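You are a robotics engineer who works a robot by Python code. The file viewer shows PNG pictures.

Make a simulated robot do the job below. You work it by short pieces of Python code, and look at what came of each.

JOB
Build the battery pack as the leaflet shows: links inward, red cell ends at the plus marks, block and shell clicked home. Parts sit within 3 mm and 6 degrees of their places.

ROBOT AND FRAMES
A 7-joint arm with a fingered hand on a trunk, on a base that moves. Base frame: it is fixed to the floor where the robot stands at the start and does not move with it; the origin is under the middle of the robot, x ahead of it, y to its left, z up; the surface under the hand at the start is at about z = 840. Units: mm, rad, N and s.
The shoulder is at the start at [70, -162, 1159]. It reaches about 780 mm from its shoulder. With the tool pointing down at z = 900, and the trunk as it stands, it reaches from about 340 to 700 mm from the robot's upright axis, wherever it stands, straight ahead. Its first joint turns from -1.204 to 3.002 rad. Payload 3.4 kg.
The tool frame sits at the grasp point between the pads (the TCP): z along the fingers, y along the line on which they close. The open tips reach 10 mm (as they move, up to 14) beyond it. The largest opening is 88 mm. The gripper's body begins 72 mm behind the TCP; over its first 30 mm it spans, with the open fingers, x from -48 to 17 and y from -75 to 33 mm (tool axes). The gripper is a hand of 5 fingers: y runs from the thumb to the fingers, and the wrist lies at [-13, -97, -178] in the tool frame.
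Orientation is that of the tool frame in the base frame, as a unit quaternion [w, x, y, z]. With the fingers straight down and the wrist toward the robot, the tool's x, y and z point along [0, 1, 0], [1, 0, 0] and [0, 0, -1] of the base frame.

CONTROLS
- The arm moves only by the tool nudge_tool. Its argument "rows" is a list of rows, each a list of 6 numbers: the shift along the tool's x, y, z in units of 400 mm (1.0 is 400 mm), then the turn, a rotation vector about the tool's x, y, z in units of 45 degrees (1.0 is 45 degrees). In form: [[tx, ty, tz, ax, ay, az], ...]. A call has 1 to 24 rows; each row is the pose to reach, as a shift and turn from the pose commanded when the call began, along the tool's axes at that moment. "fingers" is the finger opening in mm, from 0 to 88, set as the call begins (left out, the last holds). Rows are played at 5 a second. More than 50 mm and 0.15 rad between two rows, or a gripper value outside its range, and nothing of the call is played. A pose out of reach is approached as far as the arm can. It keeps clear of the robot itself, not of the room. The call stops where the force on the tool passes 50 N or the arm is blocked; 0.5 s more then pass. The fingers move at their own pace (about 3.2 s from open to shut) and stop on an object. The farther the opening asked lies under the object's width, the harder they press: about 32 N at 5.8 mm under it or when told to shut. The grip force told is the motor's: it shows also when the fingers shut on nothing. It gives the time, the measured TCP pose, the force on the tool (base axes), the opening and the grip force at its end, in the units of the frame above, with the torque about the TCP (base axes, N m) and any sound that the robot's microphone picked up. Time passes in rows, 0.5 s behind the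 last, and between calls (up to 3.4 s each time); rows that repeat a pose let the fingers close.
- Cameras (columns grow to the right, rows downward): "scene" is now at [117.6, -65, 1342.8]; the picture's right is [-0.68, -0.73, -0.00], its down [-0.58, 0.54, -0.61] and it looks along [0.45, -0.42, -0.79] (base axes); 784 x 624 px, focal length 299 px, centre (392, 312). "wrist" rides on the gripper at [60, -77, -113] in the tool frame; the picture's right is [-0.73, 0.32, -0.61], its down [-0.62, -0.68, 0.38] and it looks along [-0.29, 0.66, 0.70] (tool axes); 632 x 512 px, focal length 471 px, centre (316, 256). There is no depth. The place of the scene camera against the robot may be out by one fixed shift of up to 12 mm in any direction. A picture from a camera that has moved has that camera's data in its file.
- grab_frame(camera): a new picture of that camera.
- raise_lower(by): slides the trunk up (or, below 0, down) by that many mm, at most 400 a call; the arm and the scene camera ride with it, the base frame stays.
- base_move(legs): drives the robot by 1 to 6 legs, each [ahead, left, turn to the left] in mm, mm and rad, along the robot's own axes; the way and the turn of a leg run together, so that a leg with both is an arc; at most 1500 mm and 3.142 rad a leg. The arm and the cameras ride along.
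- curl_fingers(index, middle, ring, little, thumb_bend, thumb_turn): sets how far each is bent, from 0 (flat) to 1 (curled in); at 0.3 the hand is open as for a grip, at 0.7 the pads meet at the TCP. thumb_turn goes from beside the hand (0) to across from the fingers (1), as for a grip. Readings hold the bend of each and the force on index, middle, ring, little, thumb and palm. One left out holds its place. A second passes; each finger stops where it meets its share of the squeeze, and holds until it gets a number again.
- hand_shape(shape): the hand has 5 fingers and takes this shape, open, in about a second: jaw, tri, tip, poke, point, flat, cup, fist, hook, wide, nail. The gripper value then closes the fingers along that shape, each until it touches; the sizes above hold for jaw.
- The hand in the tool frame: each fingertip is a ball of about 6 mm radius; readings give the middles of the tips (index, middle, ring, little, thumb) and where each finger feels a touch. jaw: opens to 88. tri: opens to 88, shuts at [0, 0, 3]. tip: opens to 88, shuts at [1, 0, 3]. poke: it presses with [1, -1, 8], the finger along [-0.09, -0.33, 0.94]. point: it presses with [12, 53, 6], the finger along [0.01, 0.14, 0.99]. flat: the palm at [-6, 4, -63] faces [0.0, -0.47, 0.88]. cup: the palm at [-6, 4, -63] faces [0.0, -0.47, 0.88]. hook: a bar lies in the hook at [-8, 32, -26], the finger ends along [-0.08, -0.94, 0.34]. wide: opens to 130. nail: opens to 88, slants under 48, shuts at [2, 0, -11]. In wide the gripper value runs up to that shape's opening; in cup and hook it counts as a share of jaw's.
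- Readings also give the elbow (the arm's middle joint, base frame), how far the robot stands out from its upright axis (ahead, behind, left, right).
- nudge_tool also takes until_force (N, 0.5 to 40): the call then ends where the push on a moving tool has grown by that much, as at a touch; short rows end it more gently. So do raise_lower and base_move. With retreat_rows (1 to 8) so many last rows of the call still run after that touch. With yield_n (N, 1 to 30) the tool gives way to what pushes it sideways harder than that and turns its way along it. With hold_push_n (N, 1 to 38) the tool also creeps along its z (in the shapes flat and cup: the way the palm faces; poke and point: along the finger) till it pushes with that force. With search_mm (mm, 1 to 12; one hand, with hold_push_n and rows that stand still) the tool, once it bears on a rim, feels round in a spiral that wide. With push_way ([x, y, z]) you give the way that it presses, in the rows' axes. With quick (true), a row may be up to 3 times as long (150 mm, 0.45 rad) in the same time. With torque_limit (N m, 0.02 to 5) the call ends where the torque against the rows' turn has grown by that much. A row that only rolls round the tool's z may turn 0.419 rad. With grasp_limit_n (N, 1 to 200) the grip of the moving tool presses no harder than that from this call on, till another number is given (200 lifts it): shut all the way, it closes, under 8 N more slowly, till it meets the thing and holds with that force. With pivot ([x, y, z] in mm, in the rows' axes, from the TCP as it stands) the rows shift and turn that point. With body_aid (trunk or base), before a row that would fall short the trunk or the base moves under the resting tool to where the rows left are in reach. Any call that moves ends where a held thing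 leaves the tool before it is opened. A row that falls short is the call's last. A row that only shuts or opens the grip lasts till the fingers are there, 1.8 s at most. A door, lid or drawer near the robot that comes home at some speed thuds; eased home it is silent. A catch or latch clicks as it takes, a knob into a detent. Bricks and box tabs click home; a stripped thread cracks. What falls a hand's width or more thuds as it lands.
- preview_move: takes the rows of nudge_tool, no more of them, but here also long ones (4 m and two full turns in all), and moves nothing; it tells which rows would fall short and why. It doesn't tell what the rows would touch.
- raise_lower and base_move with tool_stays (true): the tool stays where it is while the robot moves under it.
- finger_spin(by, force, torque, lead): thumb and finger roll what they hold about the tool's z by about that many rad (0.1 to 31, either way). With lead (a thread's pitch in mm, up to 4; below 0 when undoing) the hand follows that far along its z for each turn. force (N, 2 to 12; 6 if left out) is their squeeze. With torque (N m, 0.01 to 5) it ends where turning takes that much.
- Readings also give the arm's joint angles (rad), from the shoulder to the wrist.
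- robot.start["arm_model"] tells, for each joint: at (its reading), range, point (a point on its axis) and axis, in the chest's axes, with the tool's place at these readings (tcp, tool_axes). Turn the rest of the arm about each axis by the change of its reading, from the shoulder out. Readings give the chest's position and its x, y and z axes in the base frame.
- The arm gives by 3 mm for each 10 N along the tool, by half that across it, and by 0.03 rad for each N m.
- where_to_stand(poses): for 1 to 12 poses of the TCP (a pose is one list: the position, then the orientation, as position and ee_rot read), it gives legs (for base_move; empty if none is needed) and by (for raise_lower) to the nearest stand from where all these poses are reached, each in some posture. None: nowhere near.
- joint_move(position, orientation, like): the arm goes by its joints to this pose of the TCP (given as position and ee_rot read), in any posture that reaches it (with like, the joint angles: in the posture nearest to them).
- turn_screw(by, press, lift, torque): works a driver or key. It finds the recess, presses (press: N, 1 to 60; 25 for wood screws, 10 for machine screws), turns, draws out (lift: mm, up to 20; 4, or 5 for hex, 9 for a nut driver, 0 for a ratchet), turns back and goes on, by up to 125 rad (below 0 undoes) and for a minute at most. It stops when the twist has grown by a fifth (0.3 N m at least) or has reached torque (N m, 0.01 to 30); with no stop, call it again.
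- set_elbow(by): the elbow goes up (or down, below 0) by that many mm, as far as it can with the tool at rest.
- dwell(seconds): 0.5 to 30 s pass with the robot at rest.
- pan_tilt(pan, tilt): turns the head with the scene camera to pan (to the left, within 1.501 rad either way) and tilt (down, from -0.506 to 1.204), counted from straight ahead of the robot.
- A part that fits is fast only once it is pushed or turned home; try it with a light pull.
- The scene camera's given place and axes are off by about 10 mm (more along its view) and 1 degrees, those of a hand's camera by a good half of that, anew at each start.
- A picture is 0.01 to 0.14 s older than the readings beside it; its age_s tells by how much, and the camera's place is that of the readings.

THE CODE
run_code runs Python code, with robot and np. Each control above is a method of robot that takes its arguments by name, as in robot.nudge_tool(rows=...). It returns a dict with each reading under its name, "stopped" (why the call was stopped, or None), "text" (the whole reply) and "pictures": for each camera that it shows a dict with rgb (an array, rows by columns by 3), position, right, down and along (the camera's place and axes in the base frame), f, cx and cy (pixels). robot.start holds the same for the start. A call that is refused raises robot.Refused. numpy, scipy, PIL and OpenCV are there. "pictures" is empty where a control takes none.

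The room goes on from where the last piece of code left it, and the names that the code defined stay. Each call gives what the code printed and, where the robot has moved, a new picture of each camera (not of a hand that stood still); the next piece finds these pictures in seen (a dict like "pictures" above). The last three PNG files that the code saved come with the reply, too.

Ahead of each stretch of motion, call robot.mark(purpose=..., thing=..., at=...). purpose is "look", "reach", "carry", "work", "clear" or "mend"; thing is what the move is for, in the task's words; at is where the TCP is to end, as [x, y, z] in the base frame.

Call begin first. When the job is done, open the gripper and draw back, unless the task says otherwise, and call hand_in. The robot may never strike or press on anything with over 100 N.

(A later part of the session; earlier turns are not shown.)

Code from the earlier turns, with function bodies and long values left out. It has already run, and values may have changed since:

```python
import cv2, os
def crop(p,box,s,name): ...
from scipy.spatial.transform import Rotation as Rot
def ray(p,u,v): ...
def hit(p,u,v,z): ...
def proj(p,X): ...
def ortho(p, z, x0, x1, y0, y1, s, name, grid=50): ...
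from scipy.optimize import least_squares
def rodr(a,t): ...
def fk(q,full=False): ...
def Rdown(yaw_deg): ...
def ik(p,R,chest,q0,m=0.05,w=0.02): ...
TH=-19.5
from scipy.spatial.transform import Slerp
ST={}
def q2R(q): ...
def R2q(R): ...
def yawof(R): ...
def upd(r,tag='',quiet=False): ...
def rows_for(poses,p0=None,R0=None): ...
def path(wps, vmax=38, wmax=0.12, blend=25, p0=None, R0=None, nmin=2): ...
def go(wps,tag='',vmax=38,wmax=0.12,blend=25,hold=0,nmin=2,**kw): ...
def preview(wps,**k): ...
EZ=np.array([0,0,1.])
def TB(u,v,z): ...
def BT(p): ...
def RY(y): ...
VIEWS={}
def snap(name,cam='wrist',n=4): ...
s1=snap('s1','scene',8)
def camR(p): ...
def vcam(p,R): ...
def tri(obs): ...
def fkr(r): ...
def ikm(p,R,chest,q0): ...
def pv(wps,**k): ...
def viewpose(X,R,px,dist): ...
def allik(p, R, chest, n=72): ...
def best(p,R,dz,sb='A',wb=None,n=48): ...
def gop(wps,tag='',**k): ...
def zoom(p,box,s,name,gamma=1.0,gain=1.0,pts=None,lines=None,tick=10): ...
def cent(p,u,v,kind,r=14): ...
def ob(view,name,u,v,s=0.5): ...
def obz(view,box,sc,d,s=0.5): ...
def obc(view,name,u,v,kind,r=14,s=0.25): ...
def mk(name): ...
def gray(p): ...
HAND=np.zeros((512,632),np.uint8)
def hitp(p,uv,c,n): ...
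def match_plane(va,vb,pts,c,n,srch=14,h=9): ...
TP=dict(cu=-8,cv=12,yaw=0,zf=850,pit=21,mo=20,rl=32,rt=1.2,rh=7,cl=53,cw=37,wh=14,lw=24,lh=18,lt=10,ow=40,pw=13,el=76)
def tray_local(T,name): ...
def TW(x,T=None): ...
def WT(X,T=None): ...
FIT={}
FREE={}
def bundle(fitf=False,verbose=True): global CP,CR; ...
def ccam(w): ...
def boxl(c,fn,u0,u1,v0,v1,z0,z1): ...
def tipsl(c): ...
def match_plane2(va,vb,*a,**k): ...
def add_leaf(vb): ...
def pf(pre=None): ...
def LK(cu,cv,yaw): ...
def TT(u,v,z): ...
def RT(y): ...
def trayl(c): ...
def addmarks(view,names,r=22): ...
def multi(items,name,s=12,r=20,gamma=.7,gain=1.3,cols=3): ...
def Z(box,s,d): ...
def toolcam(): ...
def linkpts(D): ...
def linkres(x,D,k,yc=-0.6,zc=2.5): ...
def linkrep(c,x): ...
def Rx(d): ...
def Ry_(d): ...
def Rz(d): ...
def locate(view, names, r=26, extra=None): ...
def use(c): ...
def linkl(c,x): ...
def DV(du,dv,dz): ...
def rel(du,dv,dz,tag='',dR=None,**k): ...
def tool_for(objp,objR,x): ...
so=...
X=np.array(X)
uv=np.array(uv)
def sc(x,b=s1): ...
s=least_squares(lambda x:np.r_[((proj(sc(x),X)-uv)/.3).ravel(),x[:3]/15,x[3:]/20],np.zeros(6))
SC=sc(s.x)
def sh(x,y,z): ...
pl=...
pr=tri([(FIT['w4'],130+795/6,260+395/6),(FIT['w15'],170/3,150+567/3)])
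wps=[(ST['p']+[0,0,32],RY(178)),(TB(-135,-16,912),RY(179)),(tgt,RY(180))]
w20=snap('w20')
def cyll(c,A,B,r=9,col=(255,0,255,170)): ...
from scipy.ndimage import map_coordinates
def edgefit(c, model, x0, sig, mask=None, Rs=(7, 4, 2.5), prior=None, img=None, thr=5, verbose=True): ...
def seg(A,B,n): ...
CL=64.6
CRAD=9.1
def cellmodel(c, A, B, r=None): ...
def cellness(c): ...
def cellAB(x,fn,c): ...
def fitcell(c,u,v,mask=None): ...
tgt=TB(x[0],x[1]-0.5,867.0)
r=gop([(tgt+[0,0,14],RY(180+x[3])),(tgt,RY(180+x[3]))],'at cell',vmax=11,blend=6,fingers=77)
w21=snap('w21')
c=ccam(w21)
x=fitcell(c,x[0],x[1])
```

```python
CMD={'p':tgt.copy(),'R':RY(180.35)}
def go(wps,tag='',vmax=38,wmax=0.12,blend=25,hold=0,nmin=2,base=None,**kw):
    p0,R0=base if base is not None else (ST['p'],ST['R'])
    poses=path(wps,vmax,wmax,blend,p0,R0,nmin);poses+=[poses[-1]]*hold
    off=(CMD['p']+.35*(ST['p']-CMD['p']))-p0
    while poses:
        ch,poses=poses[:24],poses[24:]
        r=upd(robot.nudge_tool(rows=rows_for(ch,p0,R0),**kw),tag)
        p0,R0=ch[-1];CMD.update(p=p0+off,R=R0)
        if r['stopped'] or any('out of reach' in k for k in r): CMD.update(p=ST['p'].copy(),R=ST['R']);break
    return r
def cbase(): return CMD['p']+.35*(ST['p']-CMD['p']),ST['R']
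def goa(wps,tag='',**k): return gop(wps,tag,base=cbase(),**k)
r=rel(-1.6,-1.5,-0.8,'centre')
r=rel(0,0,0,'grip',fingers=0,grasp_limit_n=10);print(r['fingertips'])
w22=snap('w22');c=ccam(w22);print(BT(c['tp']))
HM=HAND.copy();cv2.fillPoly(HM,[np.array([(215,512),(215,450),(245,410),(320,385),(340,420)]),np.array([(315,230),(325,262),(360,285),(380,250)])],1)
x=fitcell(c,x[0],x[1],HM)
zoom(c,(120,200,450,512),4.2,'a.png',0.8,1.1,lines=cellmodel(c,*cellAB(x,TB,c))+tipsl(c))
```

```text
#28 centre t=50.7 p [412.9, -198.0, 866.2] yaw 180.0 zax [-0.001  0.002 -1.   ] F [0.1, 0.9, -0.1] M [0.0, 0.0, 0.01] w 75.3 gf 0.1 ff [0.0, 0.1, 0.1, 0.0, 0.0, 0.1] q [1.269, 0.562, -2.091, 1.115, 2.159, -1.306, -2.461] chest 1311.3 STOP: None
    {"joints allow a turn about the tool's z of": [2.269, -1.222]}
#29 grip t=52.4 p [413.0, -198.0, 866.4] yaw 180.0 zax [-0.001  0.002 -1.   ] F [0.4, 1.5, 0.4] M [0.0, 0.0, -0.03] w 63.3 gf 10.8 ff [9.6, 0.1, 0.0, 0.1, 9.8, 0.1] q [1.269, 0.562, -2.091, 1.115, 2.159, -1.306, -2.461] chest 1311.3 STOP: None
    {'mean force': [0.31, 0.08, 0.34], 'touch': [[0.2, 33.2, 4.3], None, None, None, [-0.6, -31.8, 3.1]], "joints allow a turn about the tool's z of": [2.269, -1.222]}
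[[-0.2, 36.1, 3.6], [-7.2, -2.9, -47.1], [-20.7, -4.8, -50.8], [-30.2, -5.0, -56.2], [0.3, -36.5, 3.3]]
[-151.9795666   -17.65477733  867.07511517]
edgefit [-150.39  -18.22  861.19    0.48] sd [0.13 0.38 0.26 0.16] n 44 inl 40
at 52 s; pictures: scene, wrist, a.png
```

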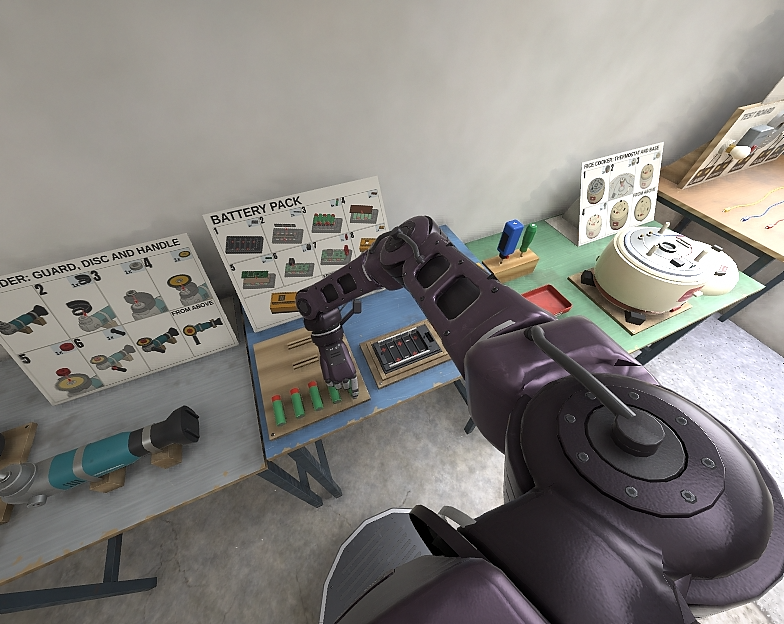

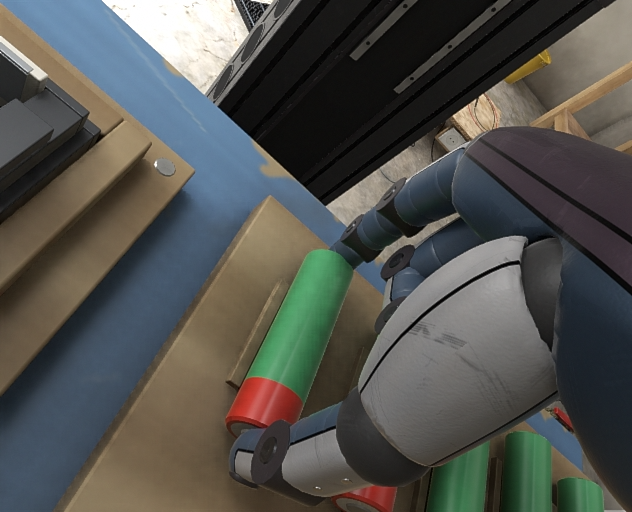

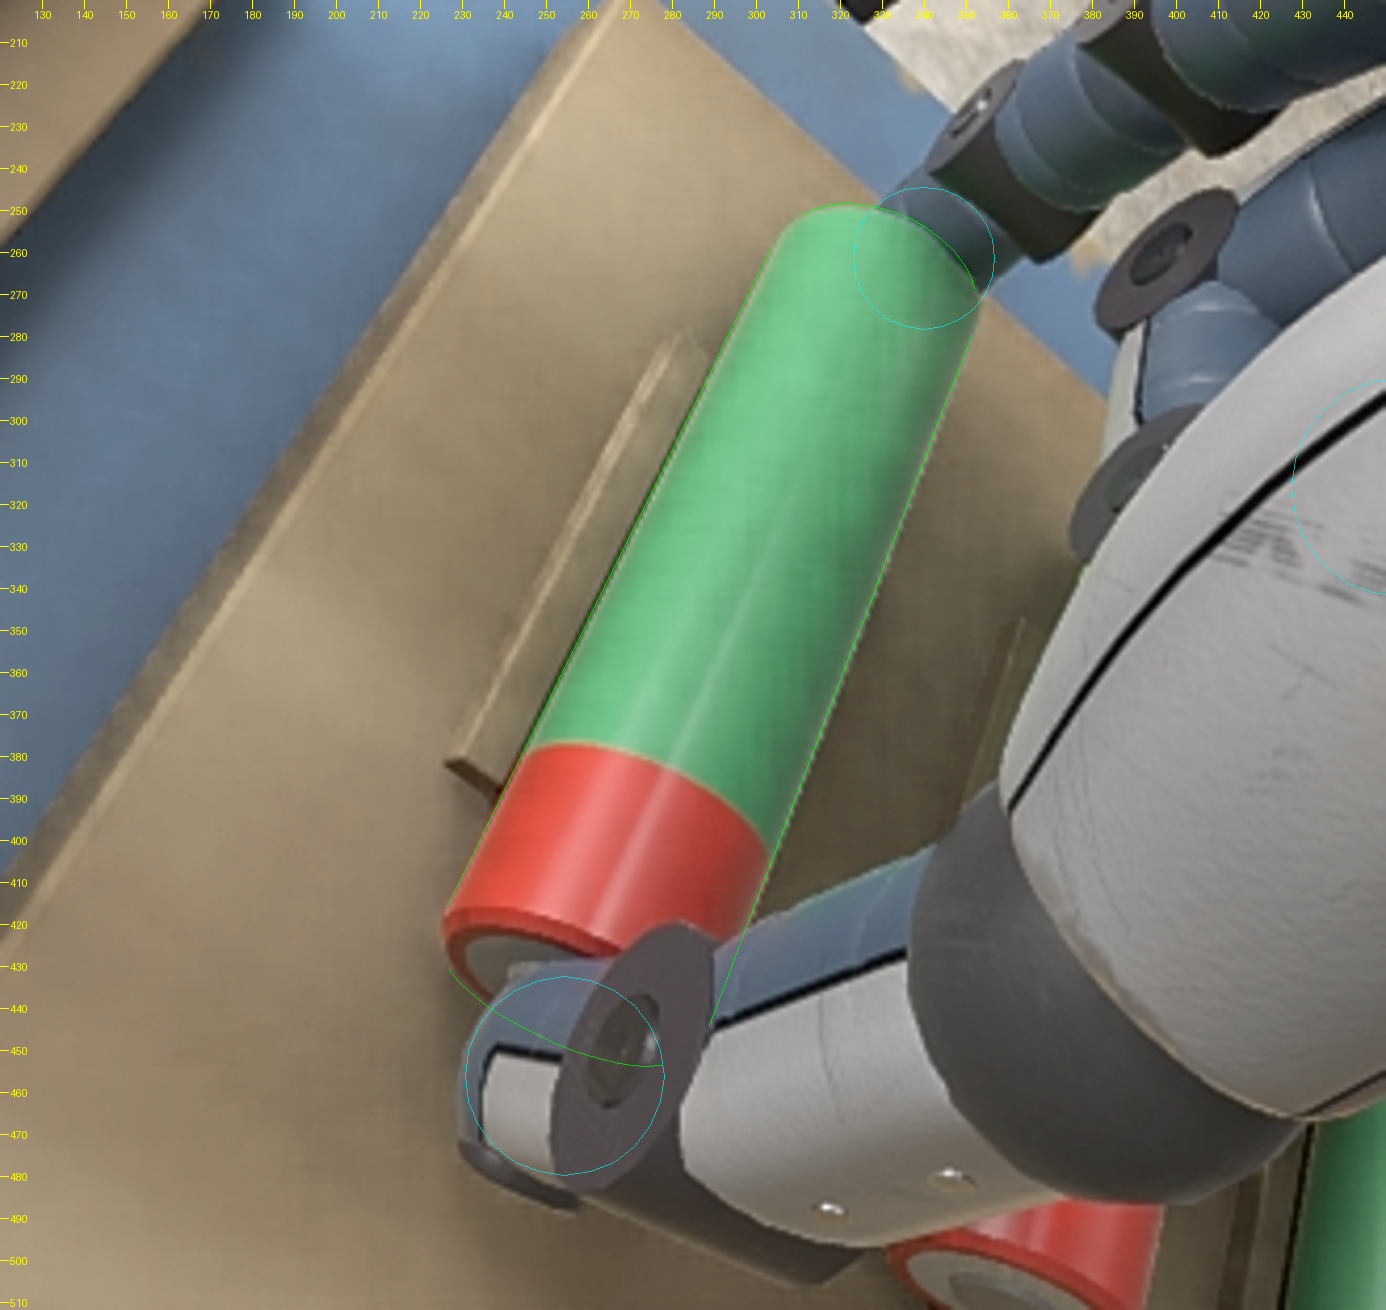

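```python
robot.mark(purpose='carry',thing='cell into bay 4, red end at the plus',at=list(TT(21.6,0,28)))
p=ST['p']
r=rel(0,0,14,'lift',vmax=9)
p=ST['p']
wps=[(p+DV(6,2,26),RY(165)),(TT(-60,-10,66),RY(90)),(TT(21.6,0,56),RT(9)),(TT(23,-0.5,37),RT(0))]
print(len(path(wps,26,.14)))
r=goa(wps,'cell over bay',vmax=26,wmax=.14);print(r['fingertips'])
w23=snap('w23');c=locate('w23',['m1F','m2F'],26)
def heldcell(c,r,verbose=True):
    t=np.array([r['fingertips'][0],r['fingertips'][4]]);m=t.mean(0);ym=m[1]+0.75
    x0=np.r_[WT(c['tp']+c['tR']@np.array([m[0],ym,m[2]+3])),(yawof(c['tR'])-TH-TP['yaw']+90)%180-90,0]
    pri=lambda x:[((c['tR'].T@(TT(*x[:3])-c['tp']))[1]-ym)/.3]
    x=edgefit(c,lambda x:cellmodel(c,*cellAB(x,TT,c)),x0,np.array([2,2,2,3,2]),mask=HM,img=cellness(c),Rs=(12,6,2.5),thr=15,prior=pri,verbose=verbose)
    print('cell in tool',(c['tR'].T@(TT(*x[:3])-c['tp'])).round(2));return x
x=heldcell(c,r)
def linksl(c): return [dict(c=(255,255,0,150),l=boxl(c,TT,-52,52,s*33.6,s*36.8,0,17.8)[1]) for s in(-1,1)]
def showcell(c,x,name='a.png'): zoom(c,(70,130,450,512),3.6,name,0.7,1.2,lines=[dict(c=(255,0,255,170),l=l) for l in cellmodel(c,*cellAB(x,TT,c))]+trayl(c)+linksl(c))
showcell(c,x)
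```

```text
#30 lift t=53.5 p [412.7, -198.4, 879.6] yaw 180.0 zax [-0.001  0.002 -1.   ] F [-0.5, 0.1, -0.2] M [-0.01, 0.03, 0.0] w 62.1 gf 10.5 ff [9.5, 0.0, 0.0, 0.0, 9.5, 0.0] q [1.319, 0.579, -2.126, 1.168, 2.182, -1.302, -2.443] chest 1310.4 STOP: None
    {'touch': [[0.0, 32.7, 3.9], None, None, None, [0.2, -32.3, 2.3]], "joints allow a turn about the tool's z of": [2.269, -1.222]}
24
#31 cell over bay t=59.4 p [384.7, -371.5, 892.3] yaw 0.4 zax [ 0.01  -0.003 -1.   ] F [-0.6, -0.1, -1.1] M [-0.02, 0.01, 0.01] w 61.3 gf 9.9 ff [9.5, 0.0, 0.1, 0.0, 9.4, 0.0] q [0.845, 1.382, -1.695, 1.932, 0.141, -0.754, 1.737] chest 1312.3 STOP: None
    {'touch': [[1.4, 32.9, 3.9], None, None, None, [0.3, -32.0, 3.6]], "joints allow a turn about the tool's z of": [0.873, -0.873]}
[[0.8, 35.8, 3.6], [-6.8, -2.9, -48.8], [-21.0, -3.6, -55.2], [-30.5, -4.6, -58.7], [0.3, -36.5, 3.3]]
m1F [2.2 0.4] m2F [ 2.3 -0.1] 
locate w23 [-0.18  0.65 -0.22  0.63  0.13 -0.14] res 0.18 tcp [23.35  0.3  36.47]
edgefit [21.38  0.5  31.9  -0.48 -2.6 ] sd [0.19 0.22 0.4  0.28 0.65] n 45 inl 34
cell in tool [1.96 0.16 4.58]
at 59 s; pictures: scene, wrist, a.png
```

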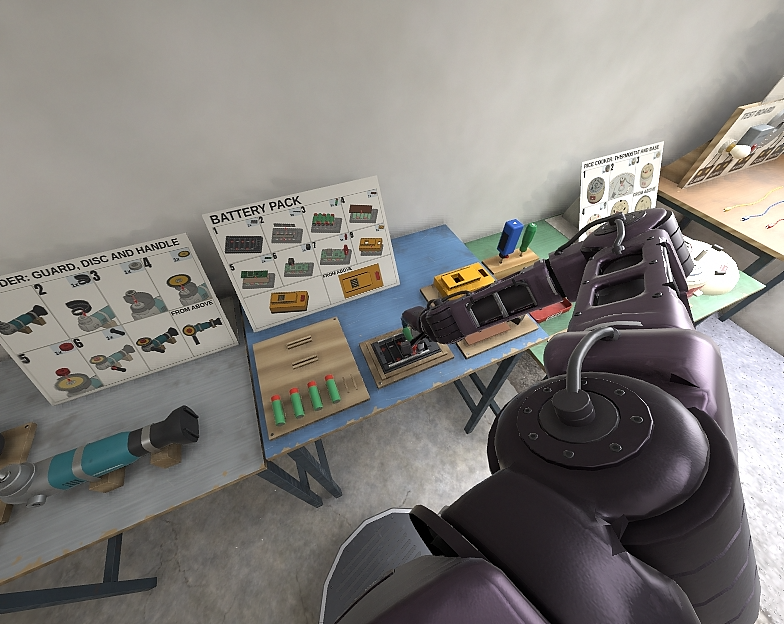

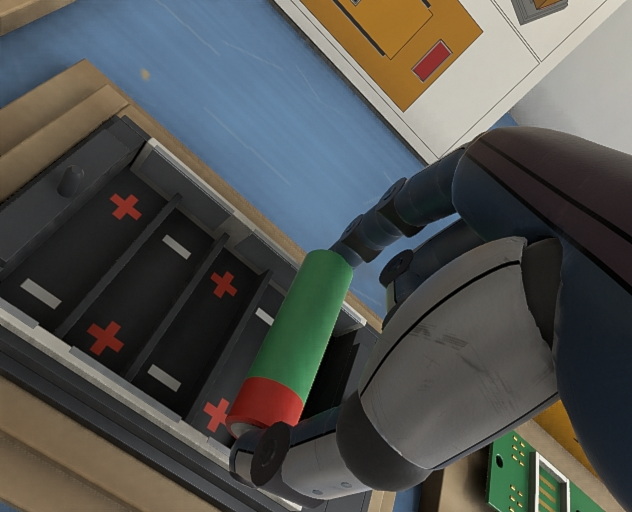

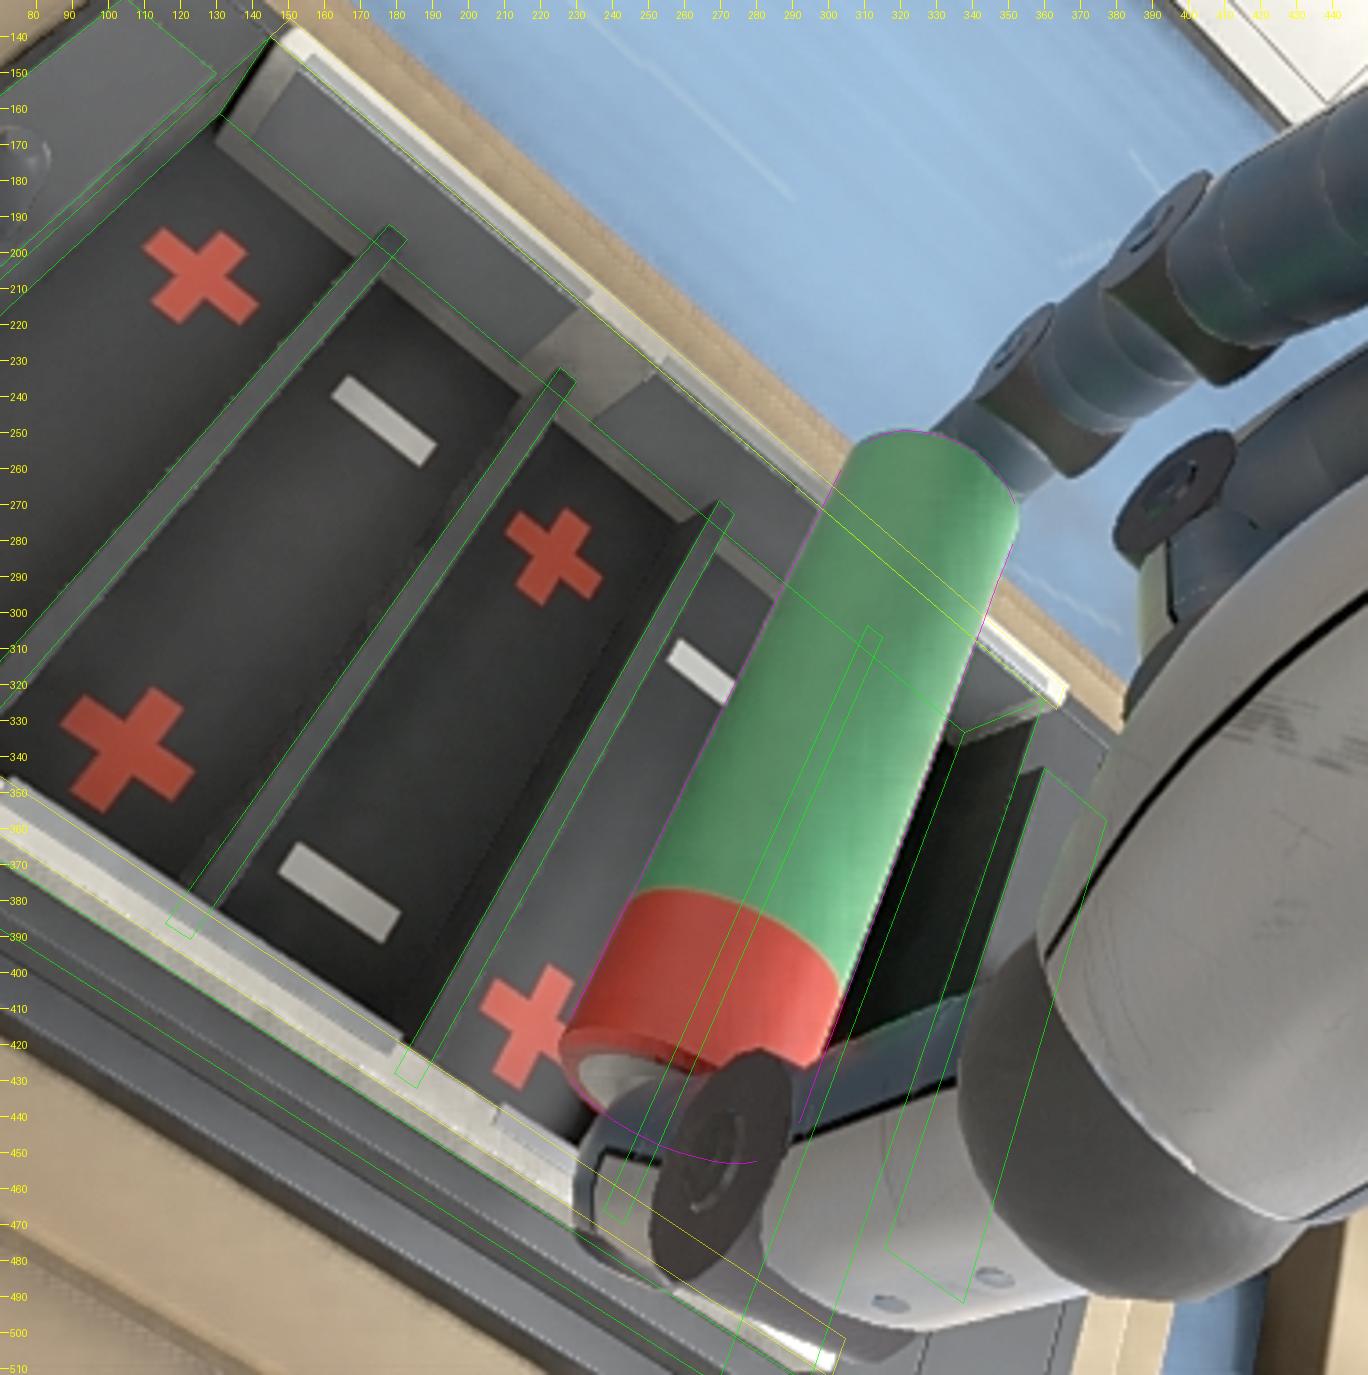

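```python
def heldcell(c,r,verbose=True):
    t=np.array([r['fingertips'][0],r['fingertips'][4]]);m=t.mean(0);ym=m[1]+0.75
    x0=np.r_[WT(c['tp']+c['tR']@np.array([m[0],ym,ZC[0]])),(yawof(c['tR'])-TH-TP['yaw']+90)%180-90,0]
    pri=lambda x:[((c['tR'].T@(TT(*x[:3])-c['tp']))[1]-ym)/.25]
    x=edgefit(c,lambda x:cellmodel(c,*cellAB(x,TT,c)),x0,np.array([2,2,.6,3,.4]),mask=HM,img=cellness(c),Rs=(12,6,2.5),thr=15,prior=pri,verbose=verbose)
    print('cell in tool',(c['tR'].T@(TT(*x[:3])-c['tp'])).round(2));return x
ZC=[5.8];CRAD=9.2
p=ST['p'];R=ST['R']
r=go([(p+DV(0,-0.8,-2),R),(p+DV(0,-0.8,-9),R)],'in',vmax=2,blend=0,until_force=2);print(r['fingertips'])
w24=snap('w24');c=locate('w24',['m1F','m2F','m3F'],26);x=heldcell(c,r);showcell(c,x)
```

```text
#32 in t=60.9 p [383.3, -370.9, 884.1] yaw 0.4 zax [ 0.01  -0.003 -1.   ] F [-0.8, 0.0, -1.4] M [-0.01, 0.0, 0.01] w 61.3 gf 9.9 ff [9.4, 0.0, 0.0, 0.0, 9.5, 0.1] q [0.826, 1.363, -1.695, 1.906, 0.117, -0.745, 1.761] chest 1312.3 STOP: None
    {'touch': [[0.7, 32.7, 3.4], None, None, None, [0.3, -32.2, 2.3]], "joints allow a turn about the tool's z of": [0.873, -0.873]}
[[0.8, 35.8, 3.6], [-6.8, -2.9, -48.8], [-21.0, -3.6, -55.2], [-30.5, -4.6, -58.7], [0.3, -36.5, 3.3]]
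m1F [-2.2  0.5] m2F [-1.8  0.1] m3F [-1.6  0.4] 
locate w24 [ 0.26 -0.5   0.14  0.36 -0.41 -1.16] res 0.21 tcp [23.13 -0.08 27.95]
edgefit [21.49  0.26 22.42  0.42 -0.21] sd [0.15 0.23 0.35 0.25 0.38] n 43 inl 23
cell in tool [1.63 0.3  5.53]
at 61 s; pictures: scene, wrist, a.png
```

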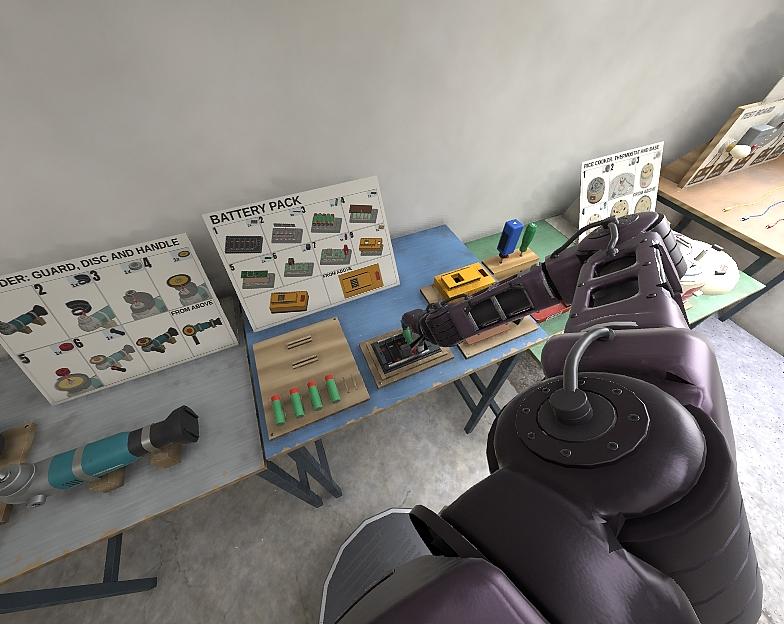

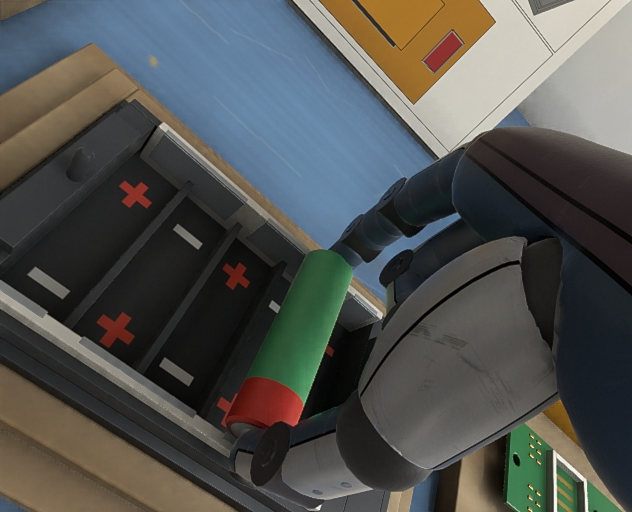

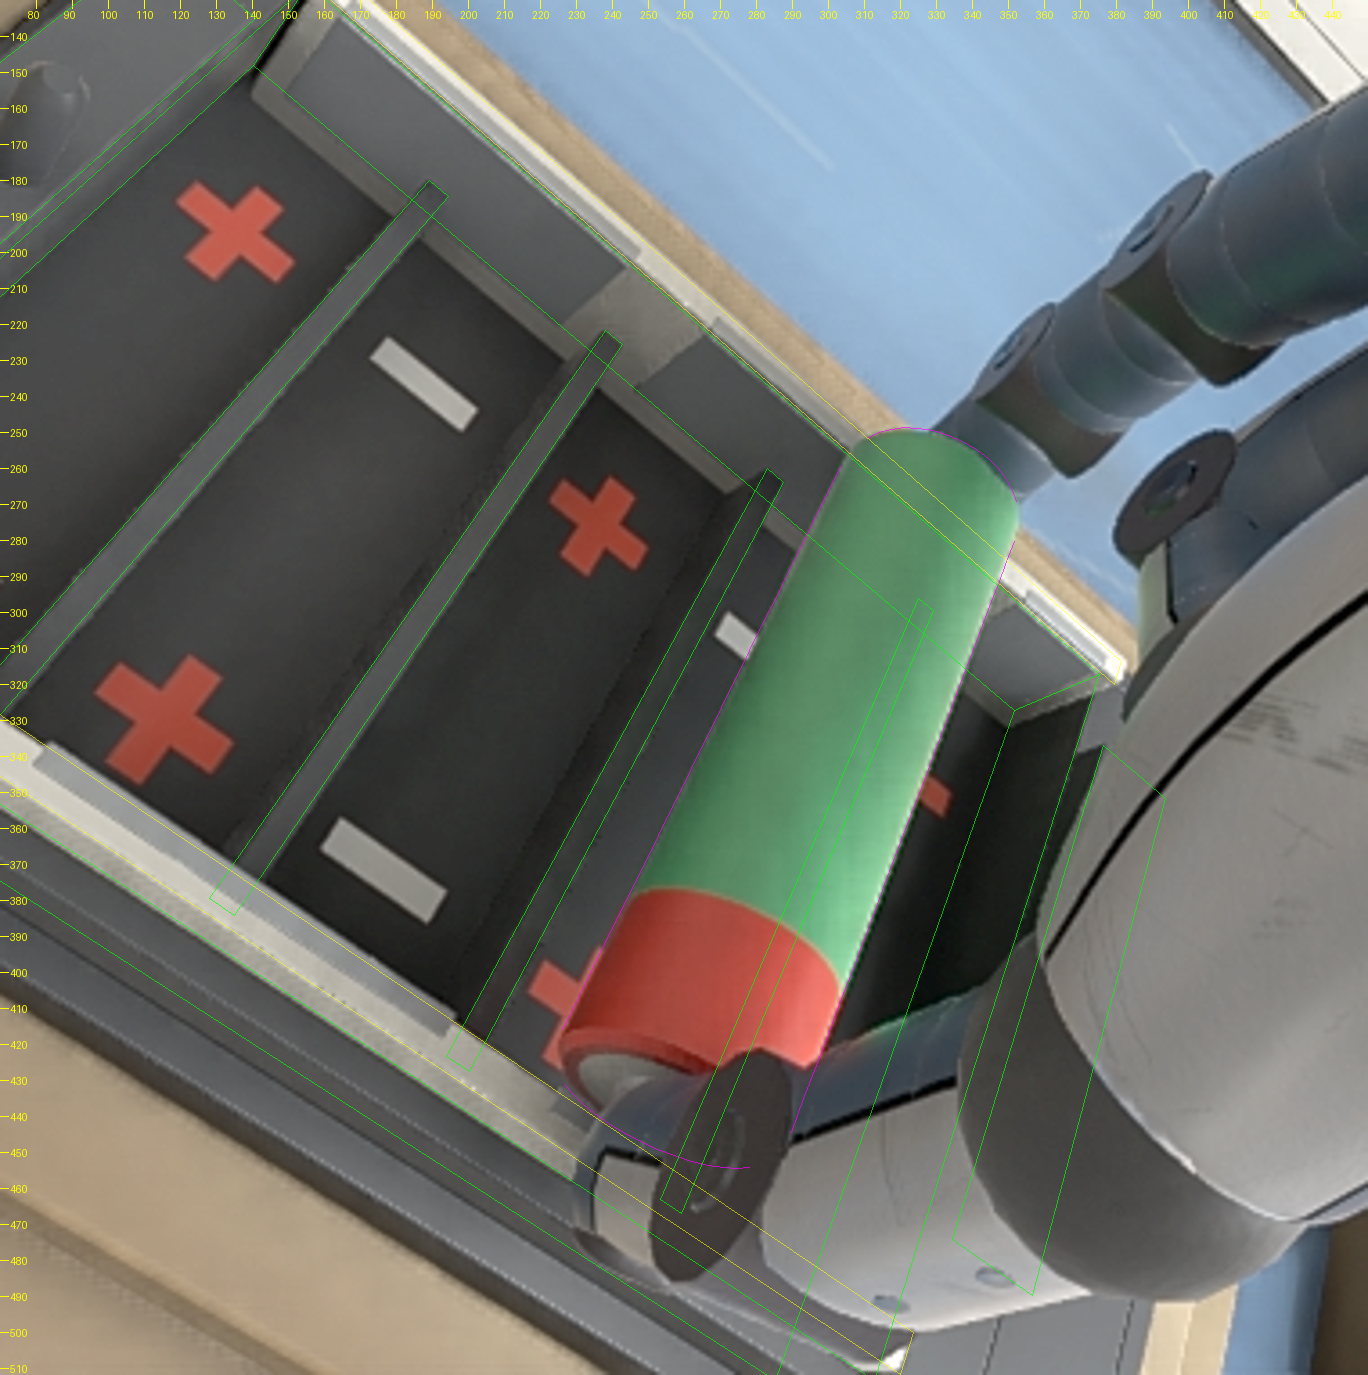

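```python
robot.mark(purpose='clear',thing='cell in bay 4',at=list(ST['p']))
r=rel(0,0,0,'release',fingers=78)
w25=snap('w25');c=locate('w25',['m1F','m2F','m3F'],26)
def seatcell(c,i,mask=None):
    return edgefit(c,lambda x:cellmodel(c,*cellAB(x,TT,c))[:3],[(i-3)*TP['pit'],0,9.2,0,0],np.array([.5,.6,3,.7,3]),mask=HM if mask is None else mask,img=cellness(c),Rs=(10,5,2.5),thr=15)
x=seatcell(c,4);showcell(c,np.array([21.6,0,9.2,0,0]))
print(pv([(ST['p']+[0,0,28],RY(0)),(TB(-170,-18,908),RY(0)),(TB(-190,-18,895),RY(0)),(TB(-190,-18,868),RY(0))]))
```

```text
#33 release t=62.4 p [383.3, -371.0, 884.3] yaw 0.4 zax [ 0.01  -0.003 -1.   ] F [-0.1, -0.3, -0.5] M [-0.01, 0.02, 0.02] w 78.8 gf 0.2 ff [0.0, 0.0, 0.0, 0.0, 0.0, 0.1] q [0.826, 1.363, -1.695, 1.906, 0.117, -0.745, 1.759] chest 1312.3 STOP: None
    {'mean force': [0.0, -0.06, -0.09], "joints allow a turn about the tool's z of": [0.873, -0.873]}
m1F [-2.4  1.2] m2F [-1.9  0.8] m3F [-1.8  1.1] 
locate w25 [ 0.45 -0.46  0.28  0.3  -0.52 -1.  ] res 0.22 tcp [23.14  0.13 28.31]
edgefit [21.03 -1.39 11.76 -0.43 -0.84] sd [0.19 0.44 0.46 0.41 1.04] n 54 inl 50
every row is in reach
at 62 s; pictures: scene, wrist, a.png
```

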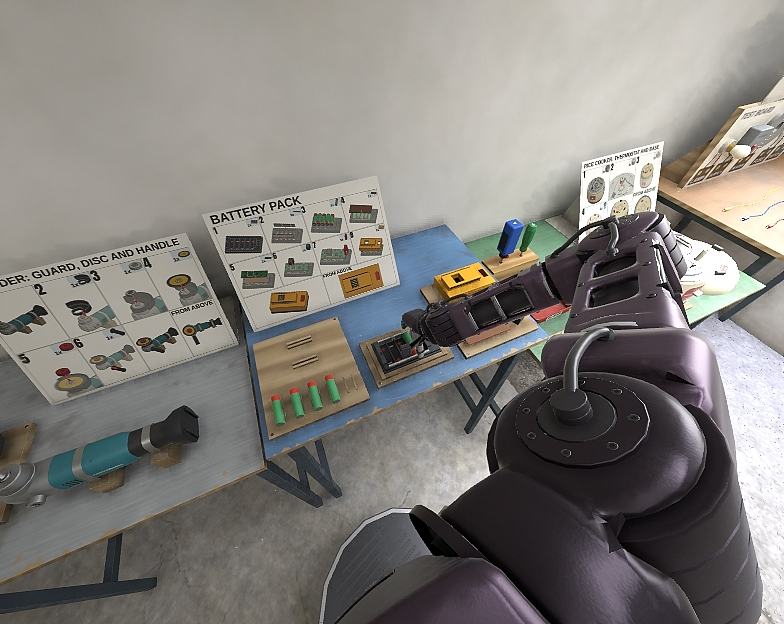

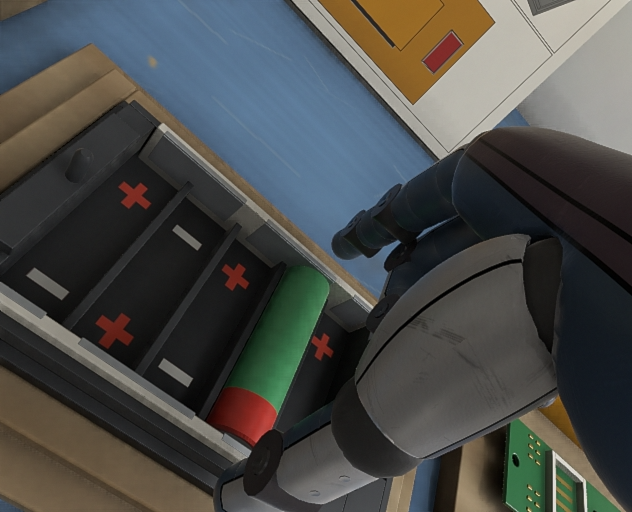

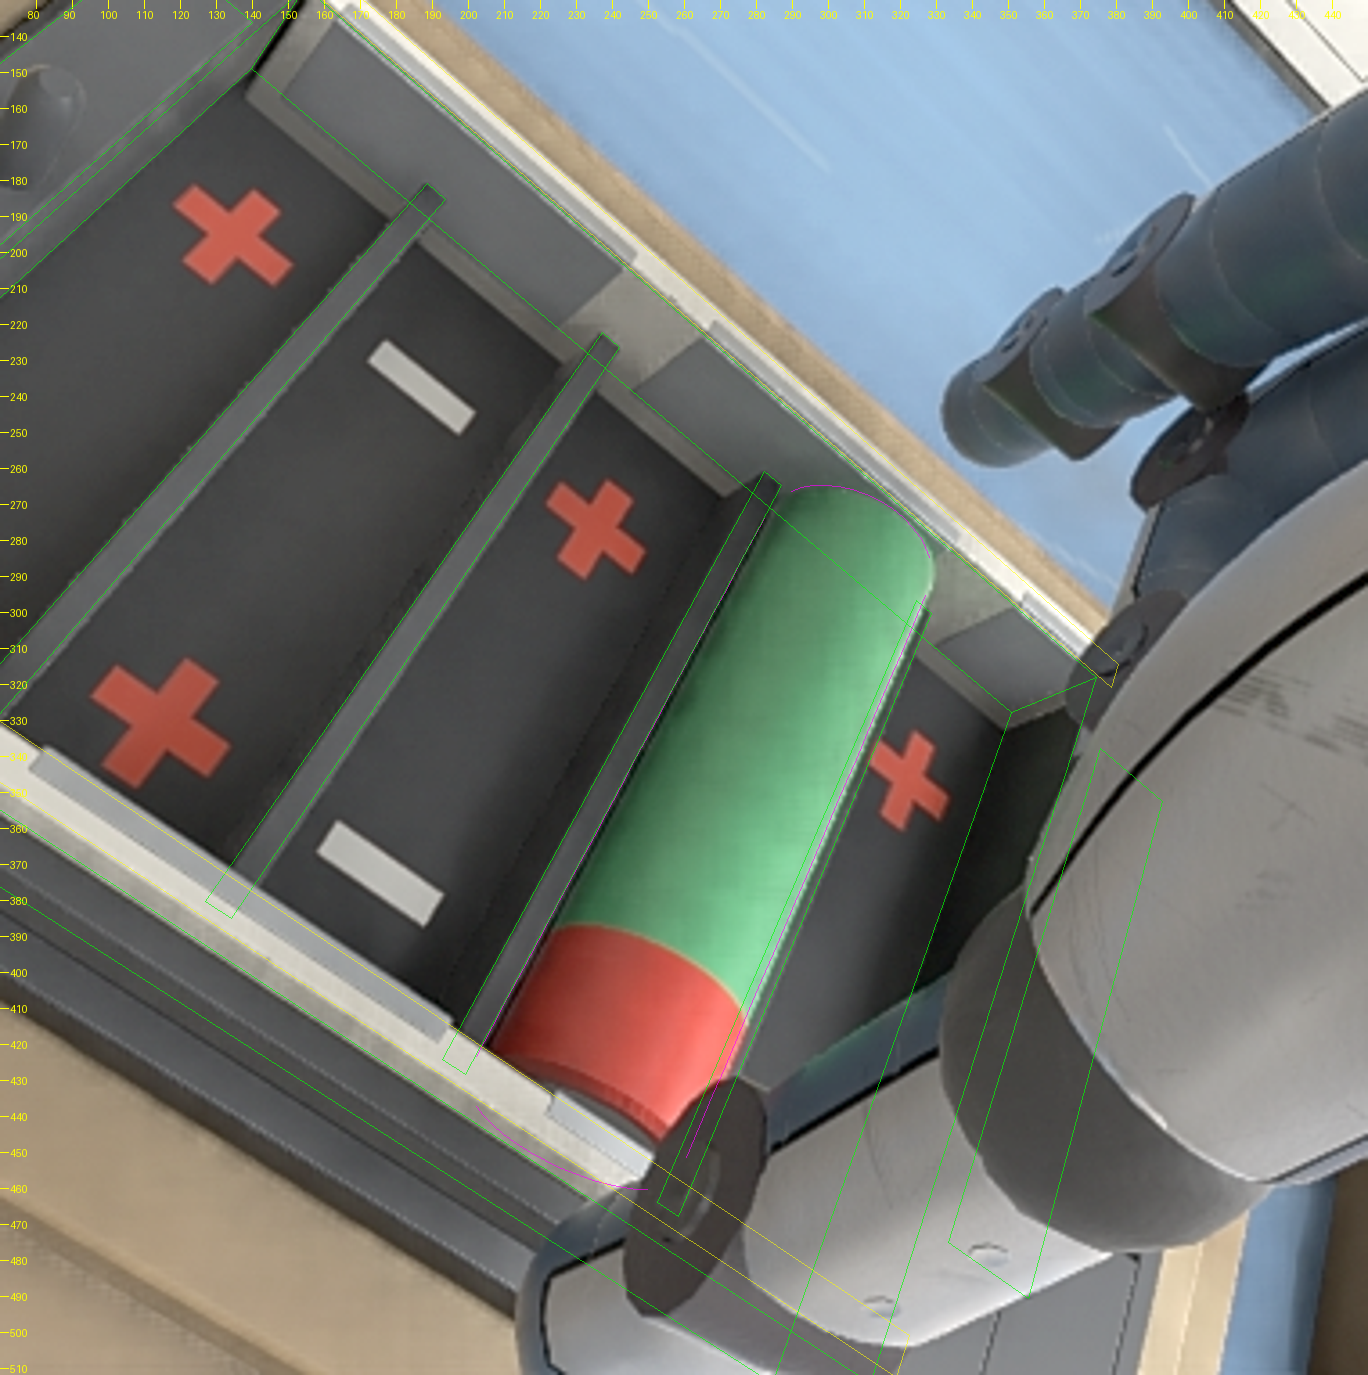

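```python
def path(wps,vmax=38,wmax=0.12,blend=25,p0=None,R0=None,nmin=2):
    p0=ST['p'] if p0 is None else p0;R0=ST['R'] if R0 is None else R0
    ps=[p0]+[np.array(w[0],float) for w in wps];Rs=[R0]+[w[1] for w in wps]
    cost=[max(np.linalg.norm(ps[i+1]-ps[i])/(wps[i][2] if len(wps[i])>2 else vmax),np.linalg.norm(Rot.from_matrix(Rs[i].T@Rs[i+1]).as_rotvec())/wmax,1e-3) for i in range(len(wps))]
    s=np.r_[0,np.cumsum(cost)];L=s[-1]
    sl=Slerp(s,Rot.from_matrix(np.array(Rs)));ps=np.array(ps)
    def lin(x): return np.array([np.interp(x,s,ps[:,k]) for k in range(3)])
    def pos(x):
        for i in range(1,len(s)-1):
            la=np.linalg.norm(ps[i]-ps[i-1]);lb=np.linalg.norm(ps[i+1]-ps[i])
            da=cost[i-1]*min(.5,blend/max(la,1e-6));db=cost[i]*min(.5,blend/max(lb,1e-6))
            if blend>0 and s[i]-da<x<s[i]+db:
                t=(x-s[i]+da)/(da+db);return (1-t)**2*lin(s[i]-da)+2*t*(1-t)*ps[i]+t*t*lin(s[i]+db)
        return lin(x)
    n=max(nmin,int(np.ceil(L+1.4)) if L>.5 else 1)
    w=np.ones(n)
    if n>=4: w[0]=w[-1]=.45;w[1]=w[-2]=.85
    elif n==3: w[0]=w[-1]=.6
    xs=np.minimum(np.cumsum(w)/w.sum()*L,L)
    return [(pos(x),sl(x).as_matrix()) for x in xs]
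NV=[25]
def snapn():
    NV[0]+=1;n='w%d'%NV[0];snap(n);return n
def pickcell(u,v,thing):
    tgt=TB(u,v-0.4,868.3);R=RY(0.3)
    robot.mark(purpose='reach',thing=thing,at=list(tgt))
    r=goa([(ST['p']+[0,0,28],ST['R'],18),(tgt+[0,0,42],R,36),(tgt,R,14)],'to cell',blend=15,fingers=81)
    c=ccam(VIEWS[snapn()]);x=fitcell(c,u,v,HM);e=np.array([x[0]+.3,x[1]-.4,868.3])-BT(c['tp']);print('err',e.round(1),r['fingertips'])
    assert max(r['finger forces'])<1 and abs(e).max()<5
    if abs(e[0])>1.6 or abs(e[2])>1.3 or abs(e[1])>2.2: rel(*(e*.7),'centre')
    r=rel(0,0,0,'grip',fingers=0,grasp_limit_n=10);print(r['fingertips'])
    c=ccam(VIEWS[snapn()]);x=fitcell(c,x[0],x[1],HM);ct=c['tR'].T@(TB(*x[:3])-c['tp']);print('cell in tool',ct.round(2));ZC[0]=ct[2]
    zoom(c,(120,200,450,512),3,'a.png',0.8,1.1,lines=cellmodel(c,*cellAB(x,TB,c))+tipsl(c))
    return ct
ct=pickcell(-190.4,-18.8,'cell for bay 5')
```

```text
#34 to cell t=65.2 p [424.4, -158.8, 868.6] yaw 0.5 zax [-0.006 -0.002 -1.   ] F [-0.7, -0.1, -0.2] M [0.01, 0.0, 0.02] w 79.6 gf 0.1 ff [0.0, 0.1, 0.0, 0.0, 0.0, 0.0] q [0.86, 0.801, -1.681, 1.95, 0.183, -1.339, 1.838] chest 1310.1 STOP: None
    {"joints allow a turn about the tool's z of": [1.047, -1.571]}
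edgefit [-190.38  -18.05  860.81    0.3 ] sd [0.13 0.45 0.29 0.15] n 40 inl 25
err [2.5 1.  0.1] [[-0.6, 45.3, 3.0], [-7.2, -3.1, -40.0], [-20.9, -4.9, -47.0], [-31.2, -7.1, -51.4], [-0.2, -46.9, 2.5]]
#35 centre t=65.8 p [423.6, -162.7, 869.3] yaw 0.4 zax [-0.005 -0.003 -1.   ] F [-0.2, 0.8, -0.3] M [-0.01, -0.05, 0.01] w 79.6 gf 0.0 ff [0.0, 0.0, 0.0, 0.1, 0.0, 0.0] q [0.86, 0.81, -1.679, 1.955, 0.183, -1.337, 1.836] chest 1310.1 STOP: None
    {"joints allow a turn about the tool's z of": [1.047, -1.571]}
#36 grip t=67.4 p [423.6, -162.4, 869.4] yaw 0.4 zax [-0.006 -0.002 -1.   ] F [-0.1, 0.2, -0.1] M [0.02, 0.02, 0.0] w 70.7 gf 10.0 ff [7.2, 0.0, 0.0, 0.0, 7.3, 0.0] q [0.86, 0.81, -1.679, 1.955, 0.185, -1.337, 1.836] chest 1310.1 STOP: None
    {'mean force': [-0.13, -0.16, 0.22], 'touch': [[1.2, 32.9, -0.5], None, None, None, [0.2, -32.2, 2.9]], "joints allow a turn about the tool's z of": [1.047, -1.571]}
[[-0.5, 36.6, 5.3], [-6.8, -3.3, -44.7], [-21.2, -5.9, -51.2], [-29.7, -6.7, -56.1], [0.5, -36.3, 2.3]]
edgefit [-188.54  -17.15  860.9     0.54] sd [0.11 0.23 0.23 0.16] n 43 inl 34
cell in tool [-0.41  1.69  8.64]
at 67 s; pictures: scene, wrist, a.png
```

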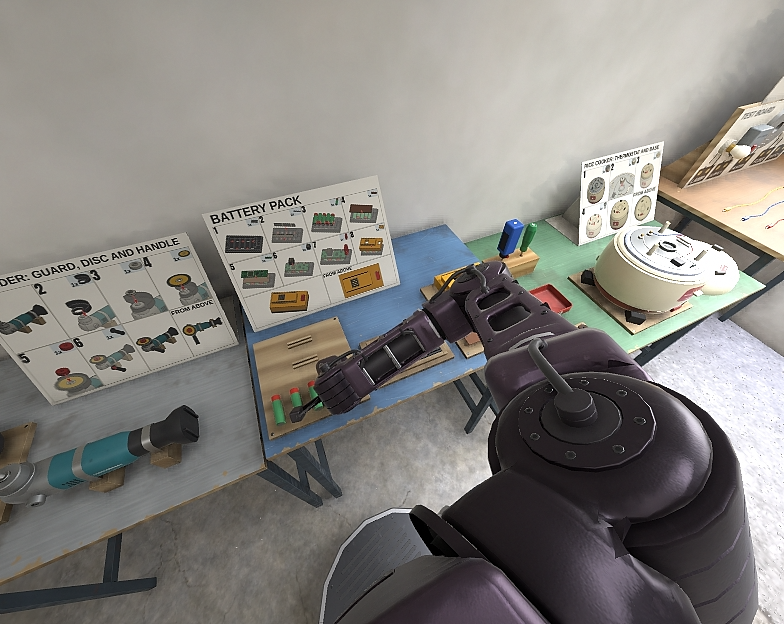

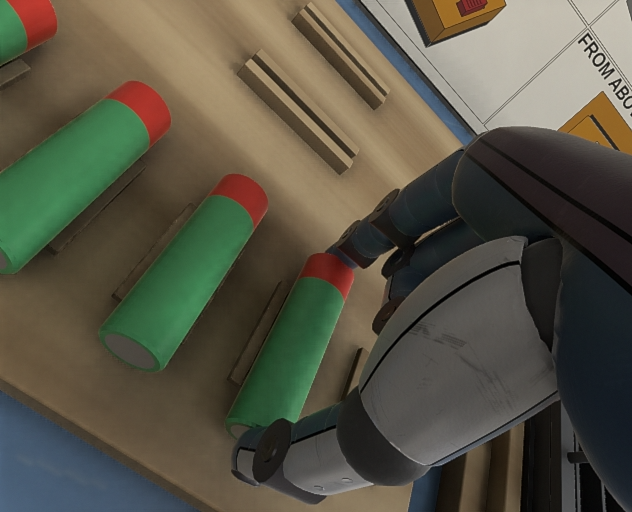

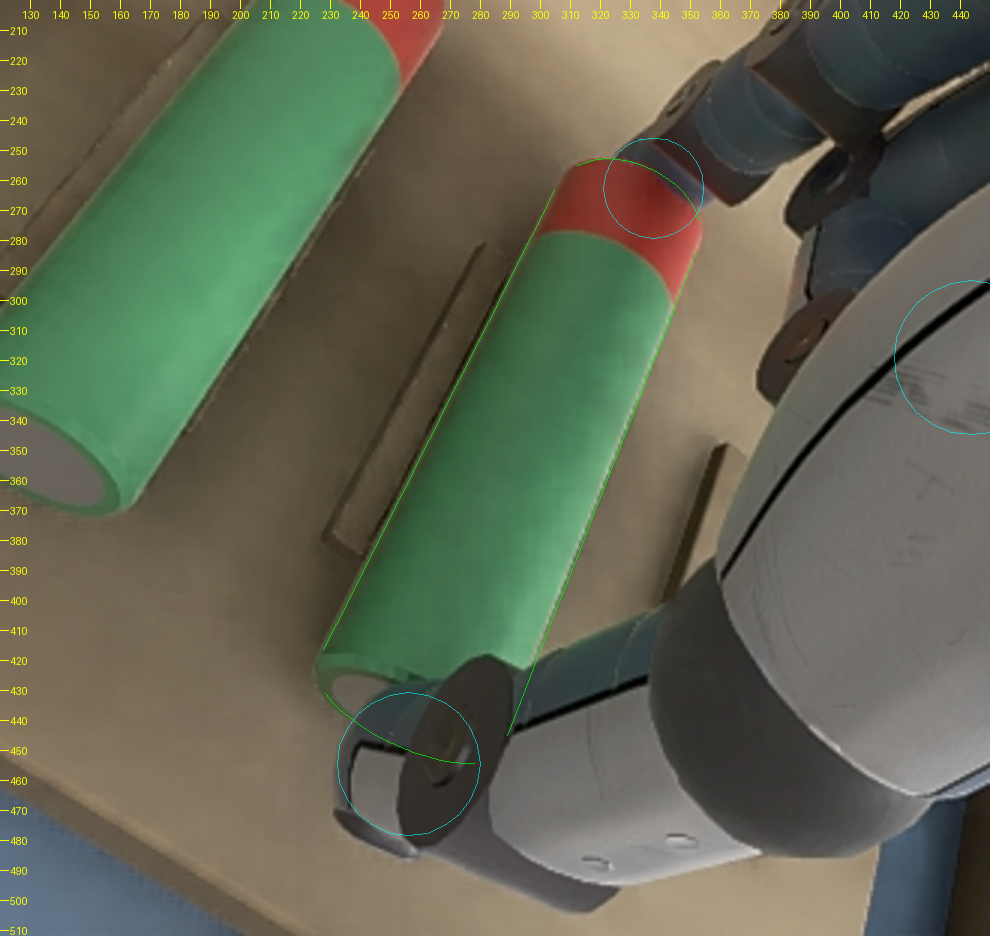

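```python
def carrycell(i,ct,du=0,marks=('m1F','m2F','m3F')):
    R=RT(0);tgt=TT((i-3)*TP['pit']+du,0,31)-R@np.array([ct[0],.5,ct[2]])
    robot.mark(purpose='carry',thing='cell into bay %d, red end at the plus'%i,at=list(tgt-[0,0,9]))
    p=ST['p']
    r=goa([(p+[0,0,16],ST['R'],11),(p+DV(10,3,50),R,22),(tgt+DV(-8,0,19),R,32),(tgt,R,12)],'cell over bay',blend=14);print(r['fingertips'])
    c=locate(snapn(),list(marks),26);x=heldcell(c,r);showcell(c,x);return c,x
c,x=carrycell(5,ct,-1.5)
```

```text
#37 cell over bay t=70.4 p [375.9, -388.6, 895.8] yaw 0.5 zax [-0.     0.007 -1.   ] F [-1.1, 0.0, 0.1] M [0.0, 0.01, 0.01] w 70.8 gf 9.5 ff [7.3, 0.0, 0.1, 0.0, 7.4, 0.1] q [0.796, 1.428, -1.651, 1.915, 0.154, -0.686, 1.716] chest 1310.9 STOP: None
    {'touch': [[0.6, 33.4, 0.6], None, None, None, [0.0, -31.8, 3.4]], "joints allow a turn about the tool's z of": [1.92, -0.524]}
[[1.2, 36.9, 5.7], [-7.3, -2.4, -48.8], [-21.8, -4.3, -55.0], [-30.5, -4.6, -59.4], [0.5, -36.3, 2.3]]
m1F [1.3 1.9] m2F [1.5 1.5] m3F [1.6 1.7] 
locate w28 [ 0.44  0.61 -0.15  0.63 -0.31 -0.6 ] res 0.21 tcp [42.09 -2.42 38.6 ]
edgefit [42.06 -1.45 30.53  0.35  0.14] sd [0.14 0.21 0.28 0.22 0.37] n 45 inl 27
cell in tool [-0.03  0.99  8.07]
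at 70 s; pictures: scene, wrist, a.png
```

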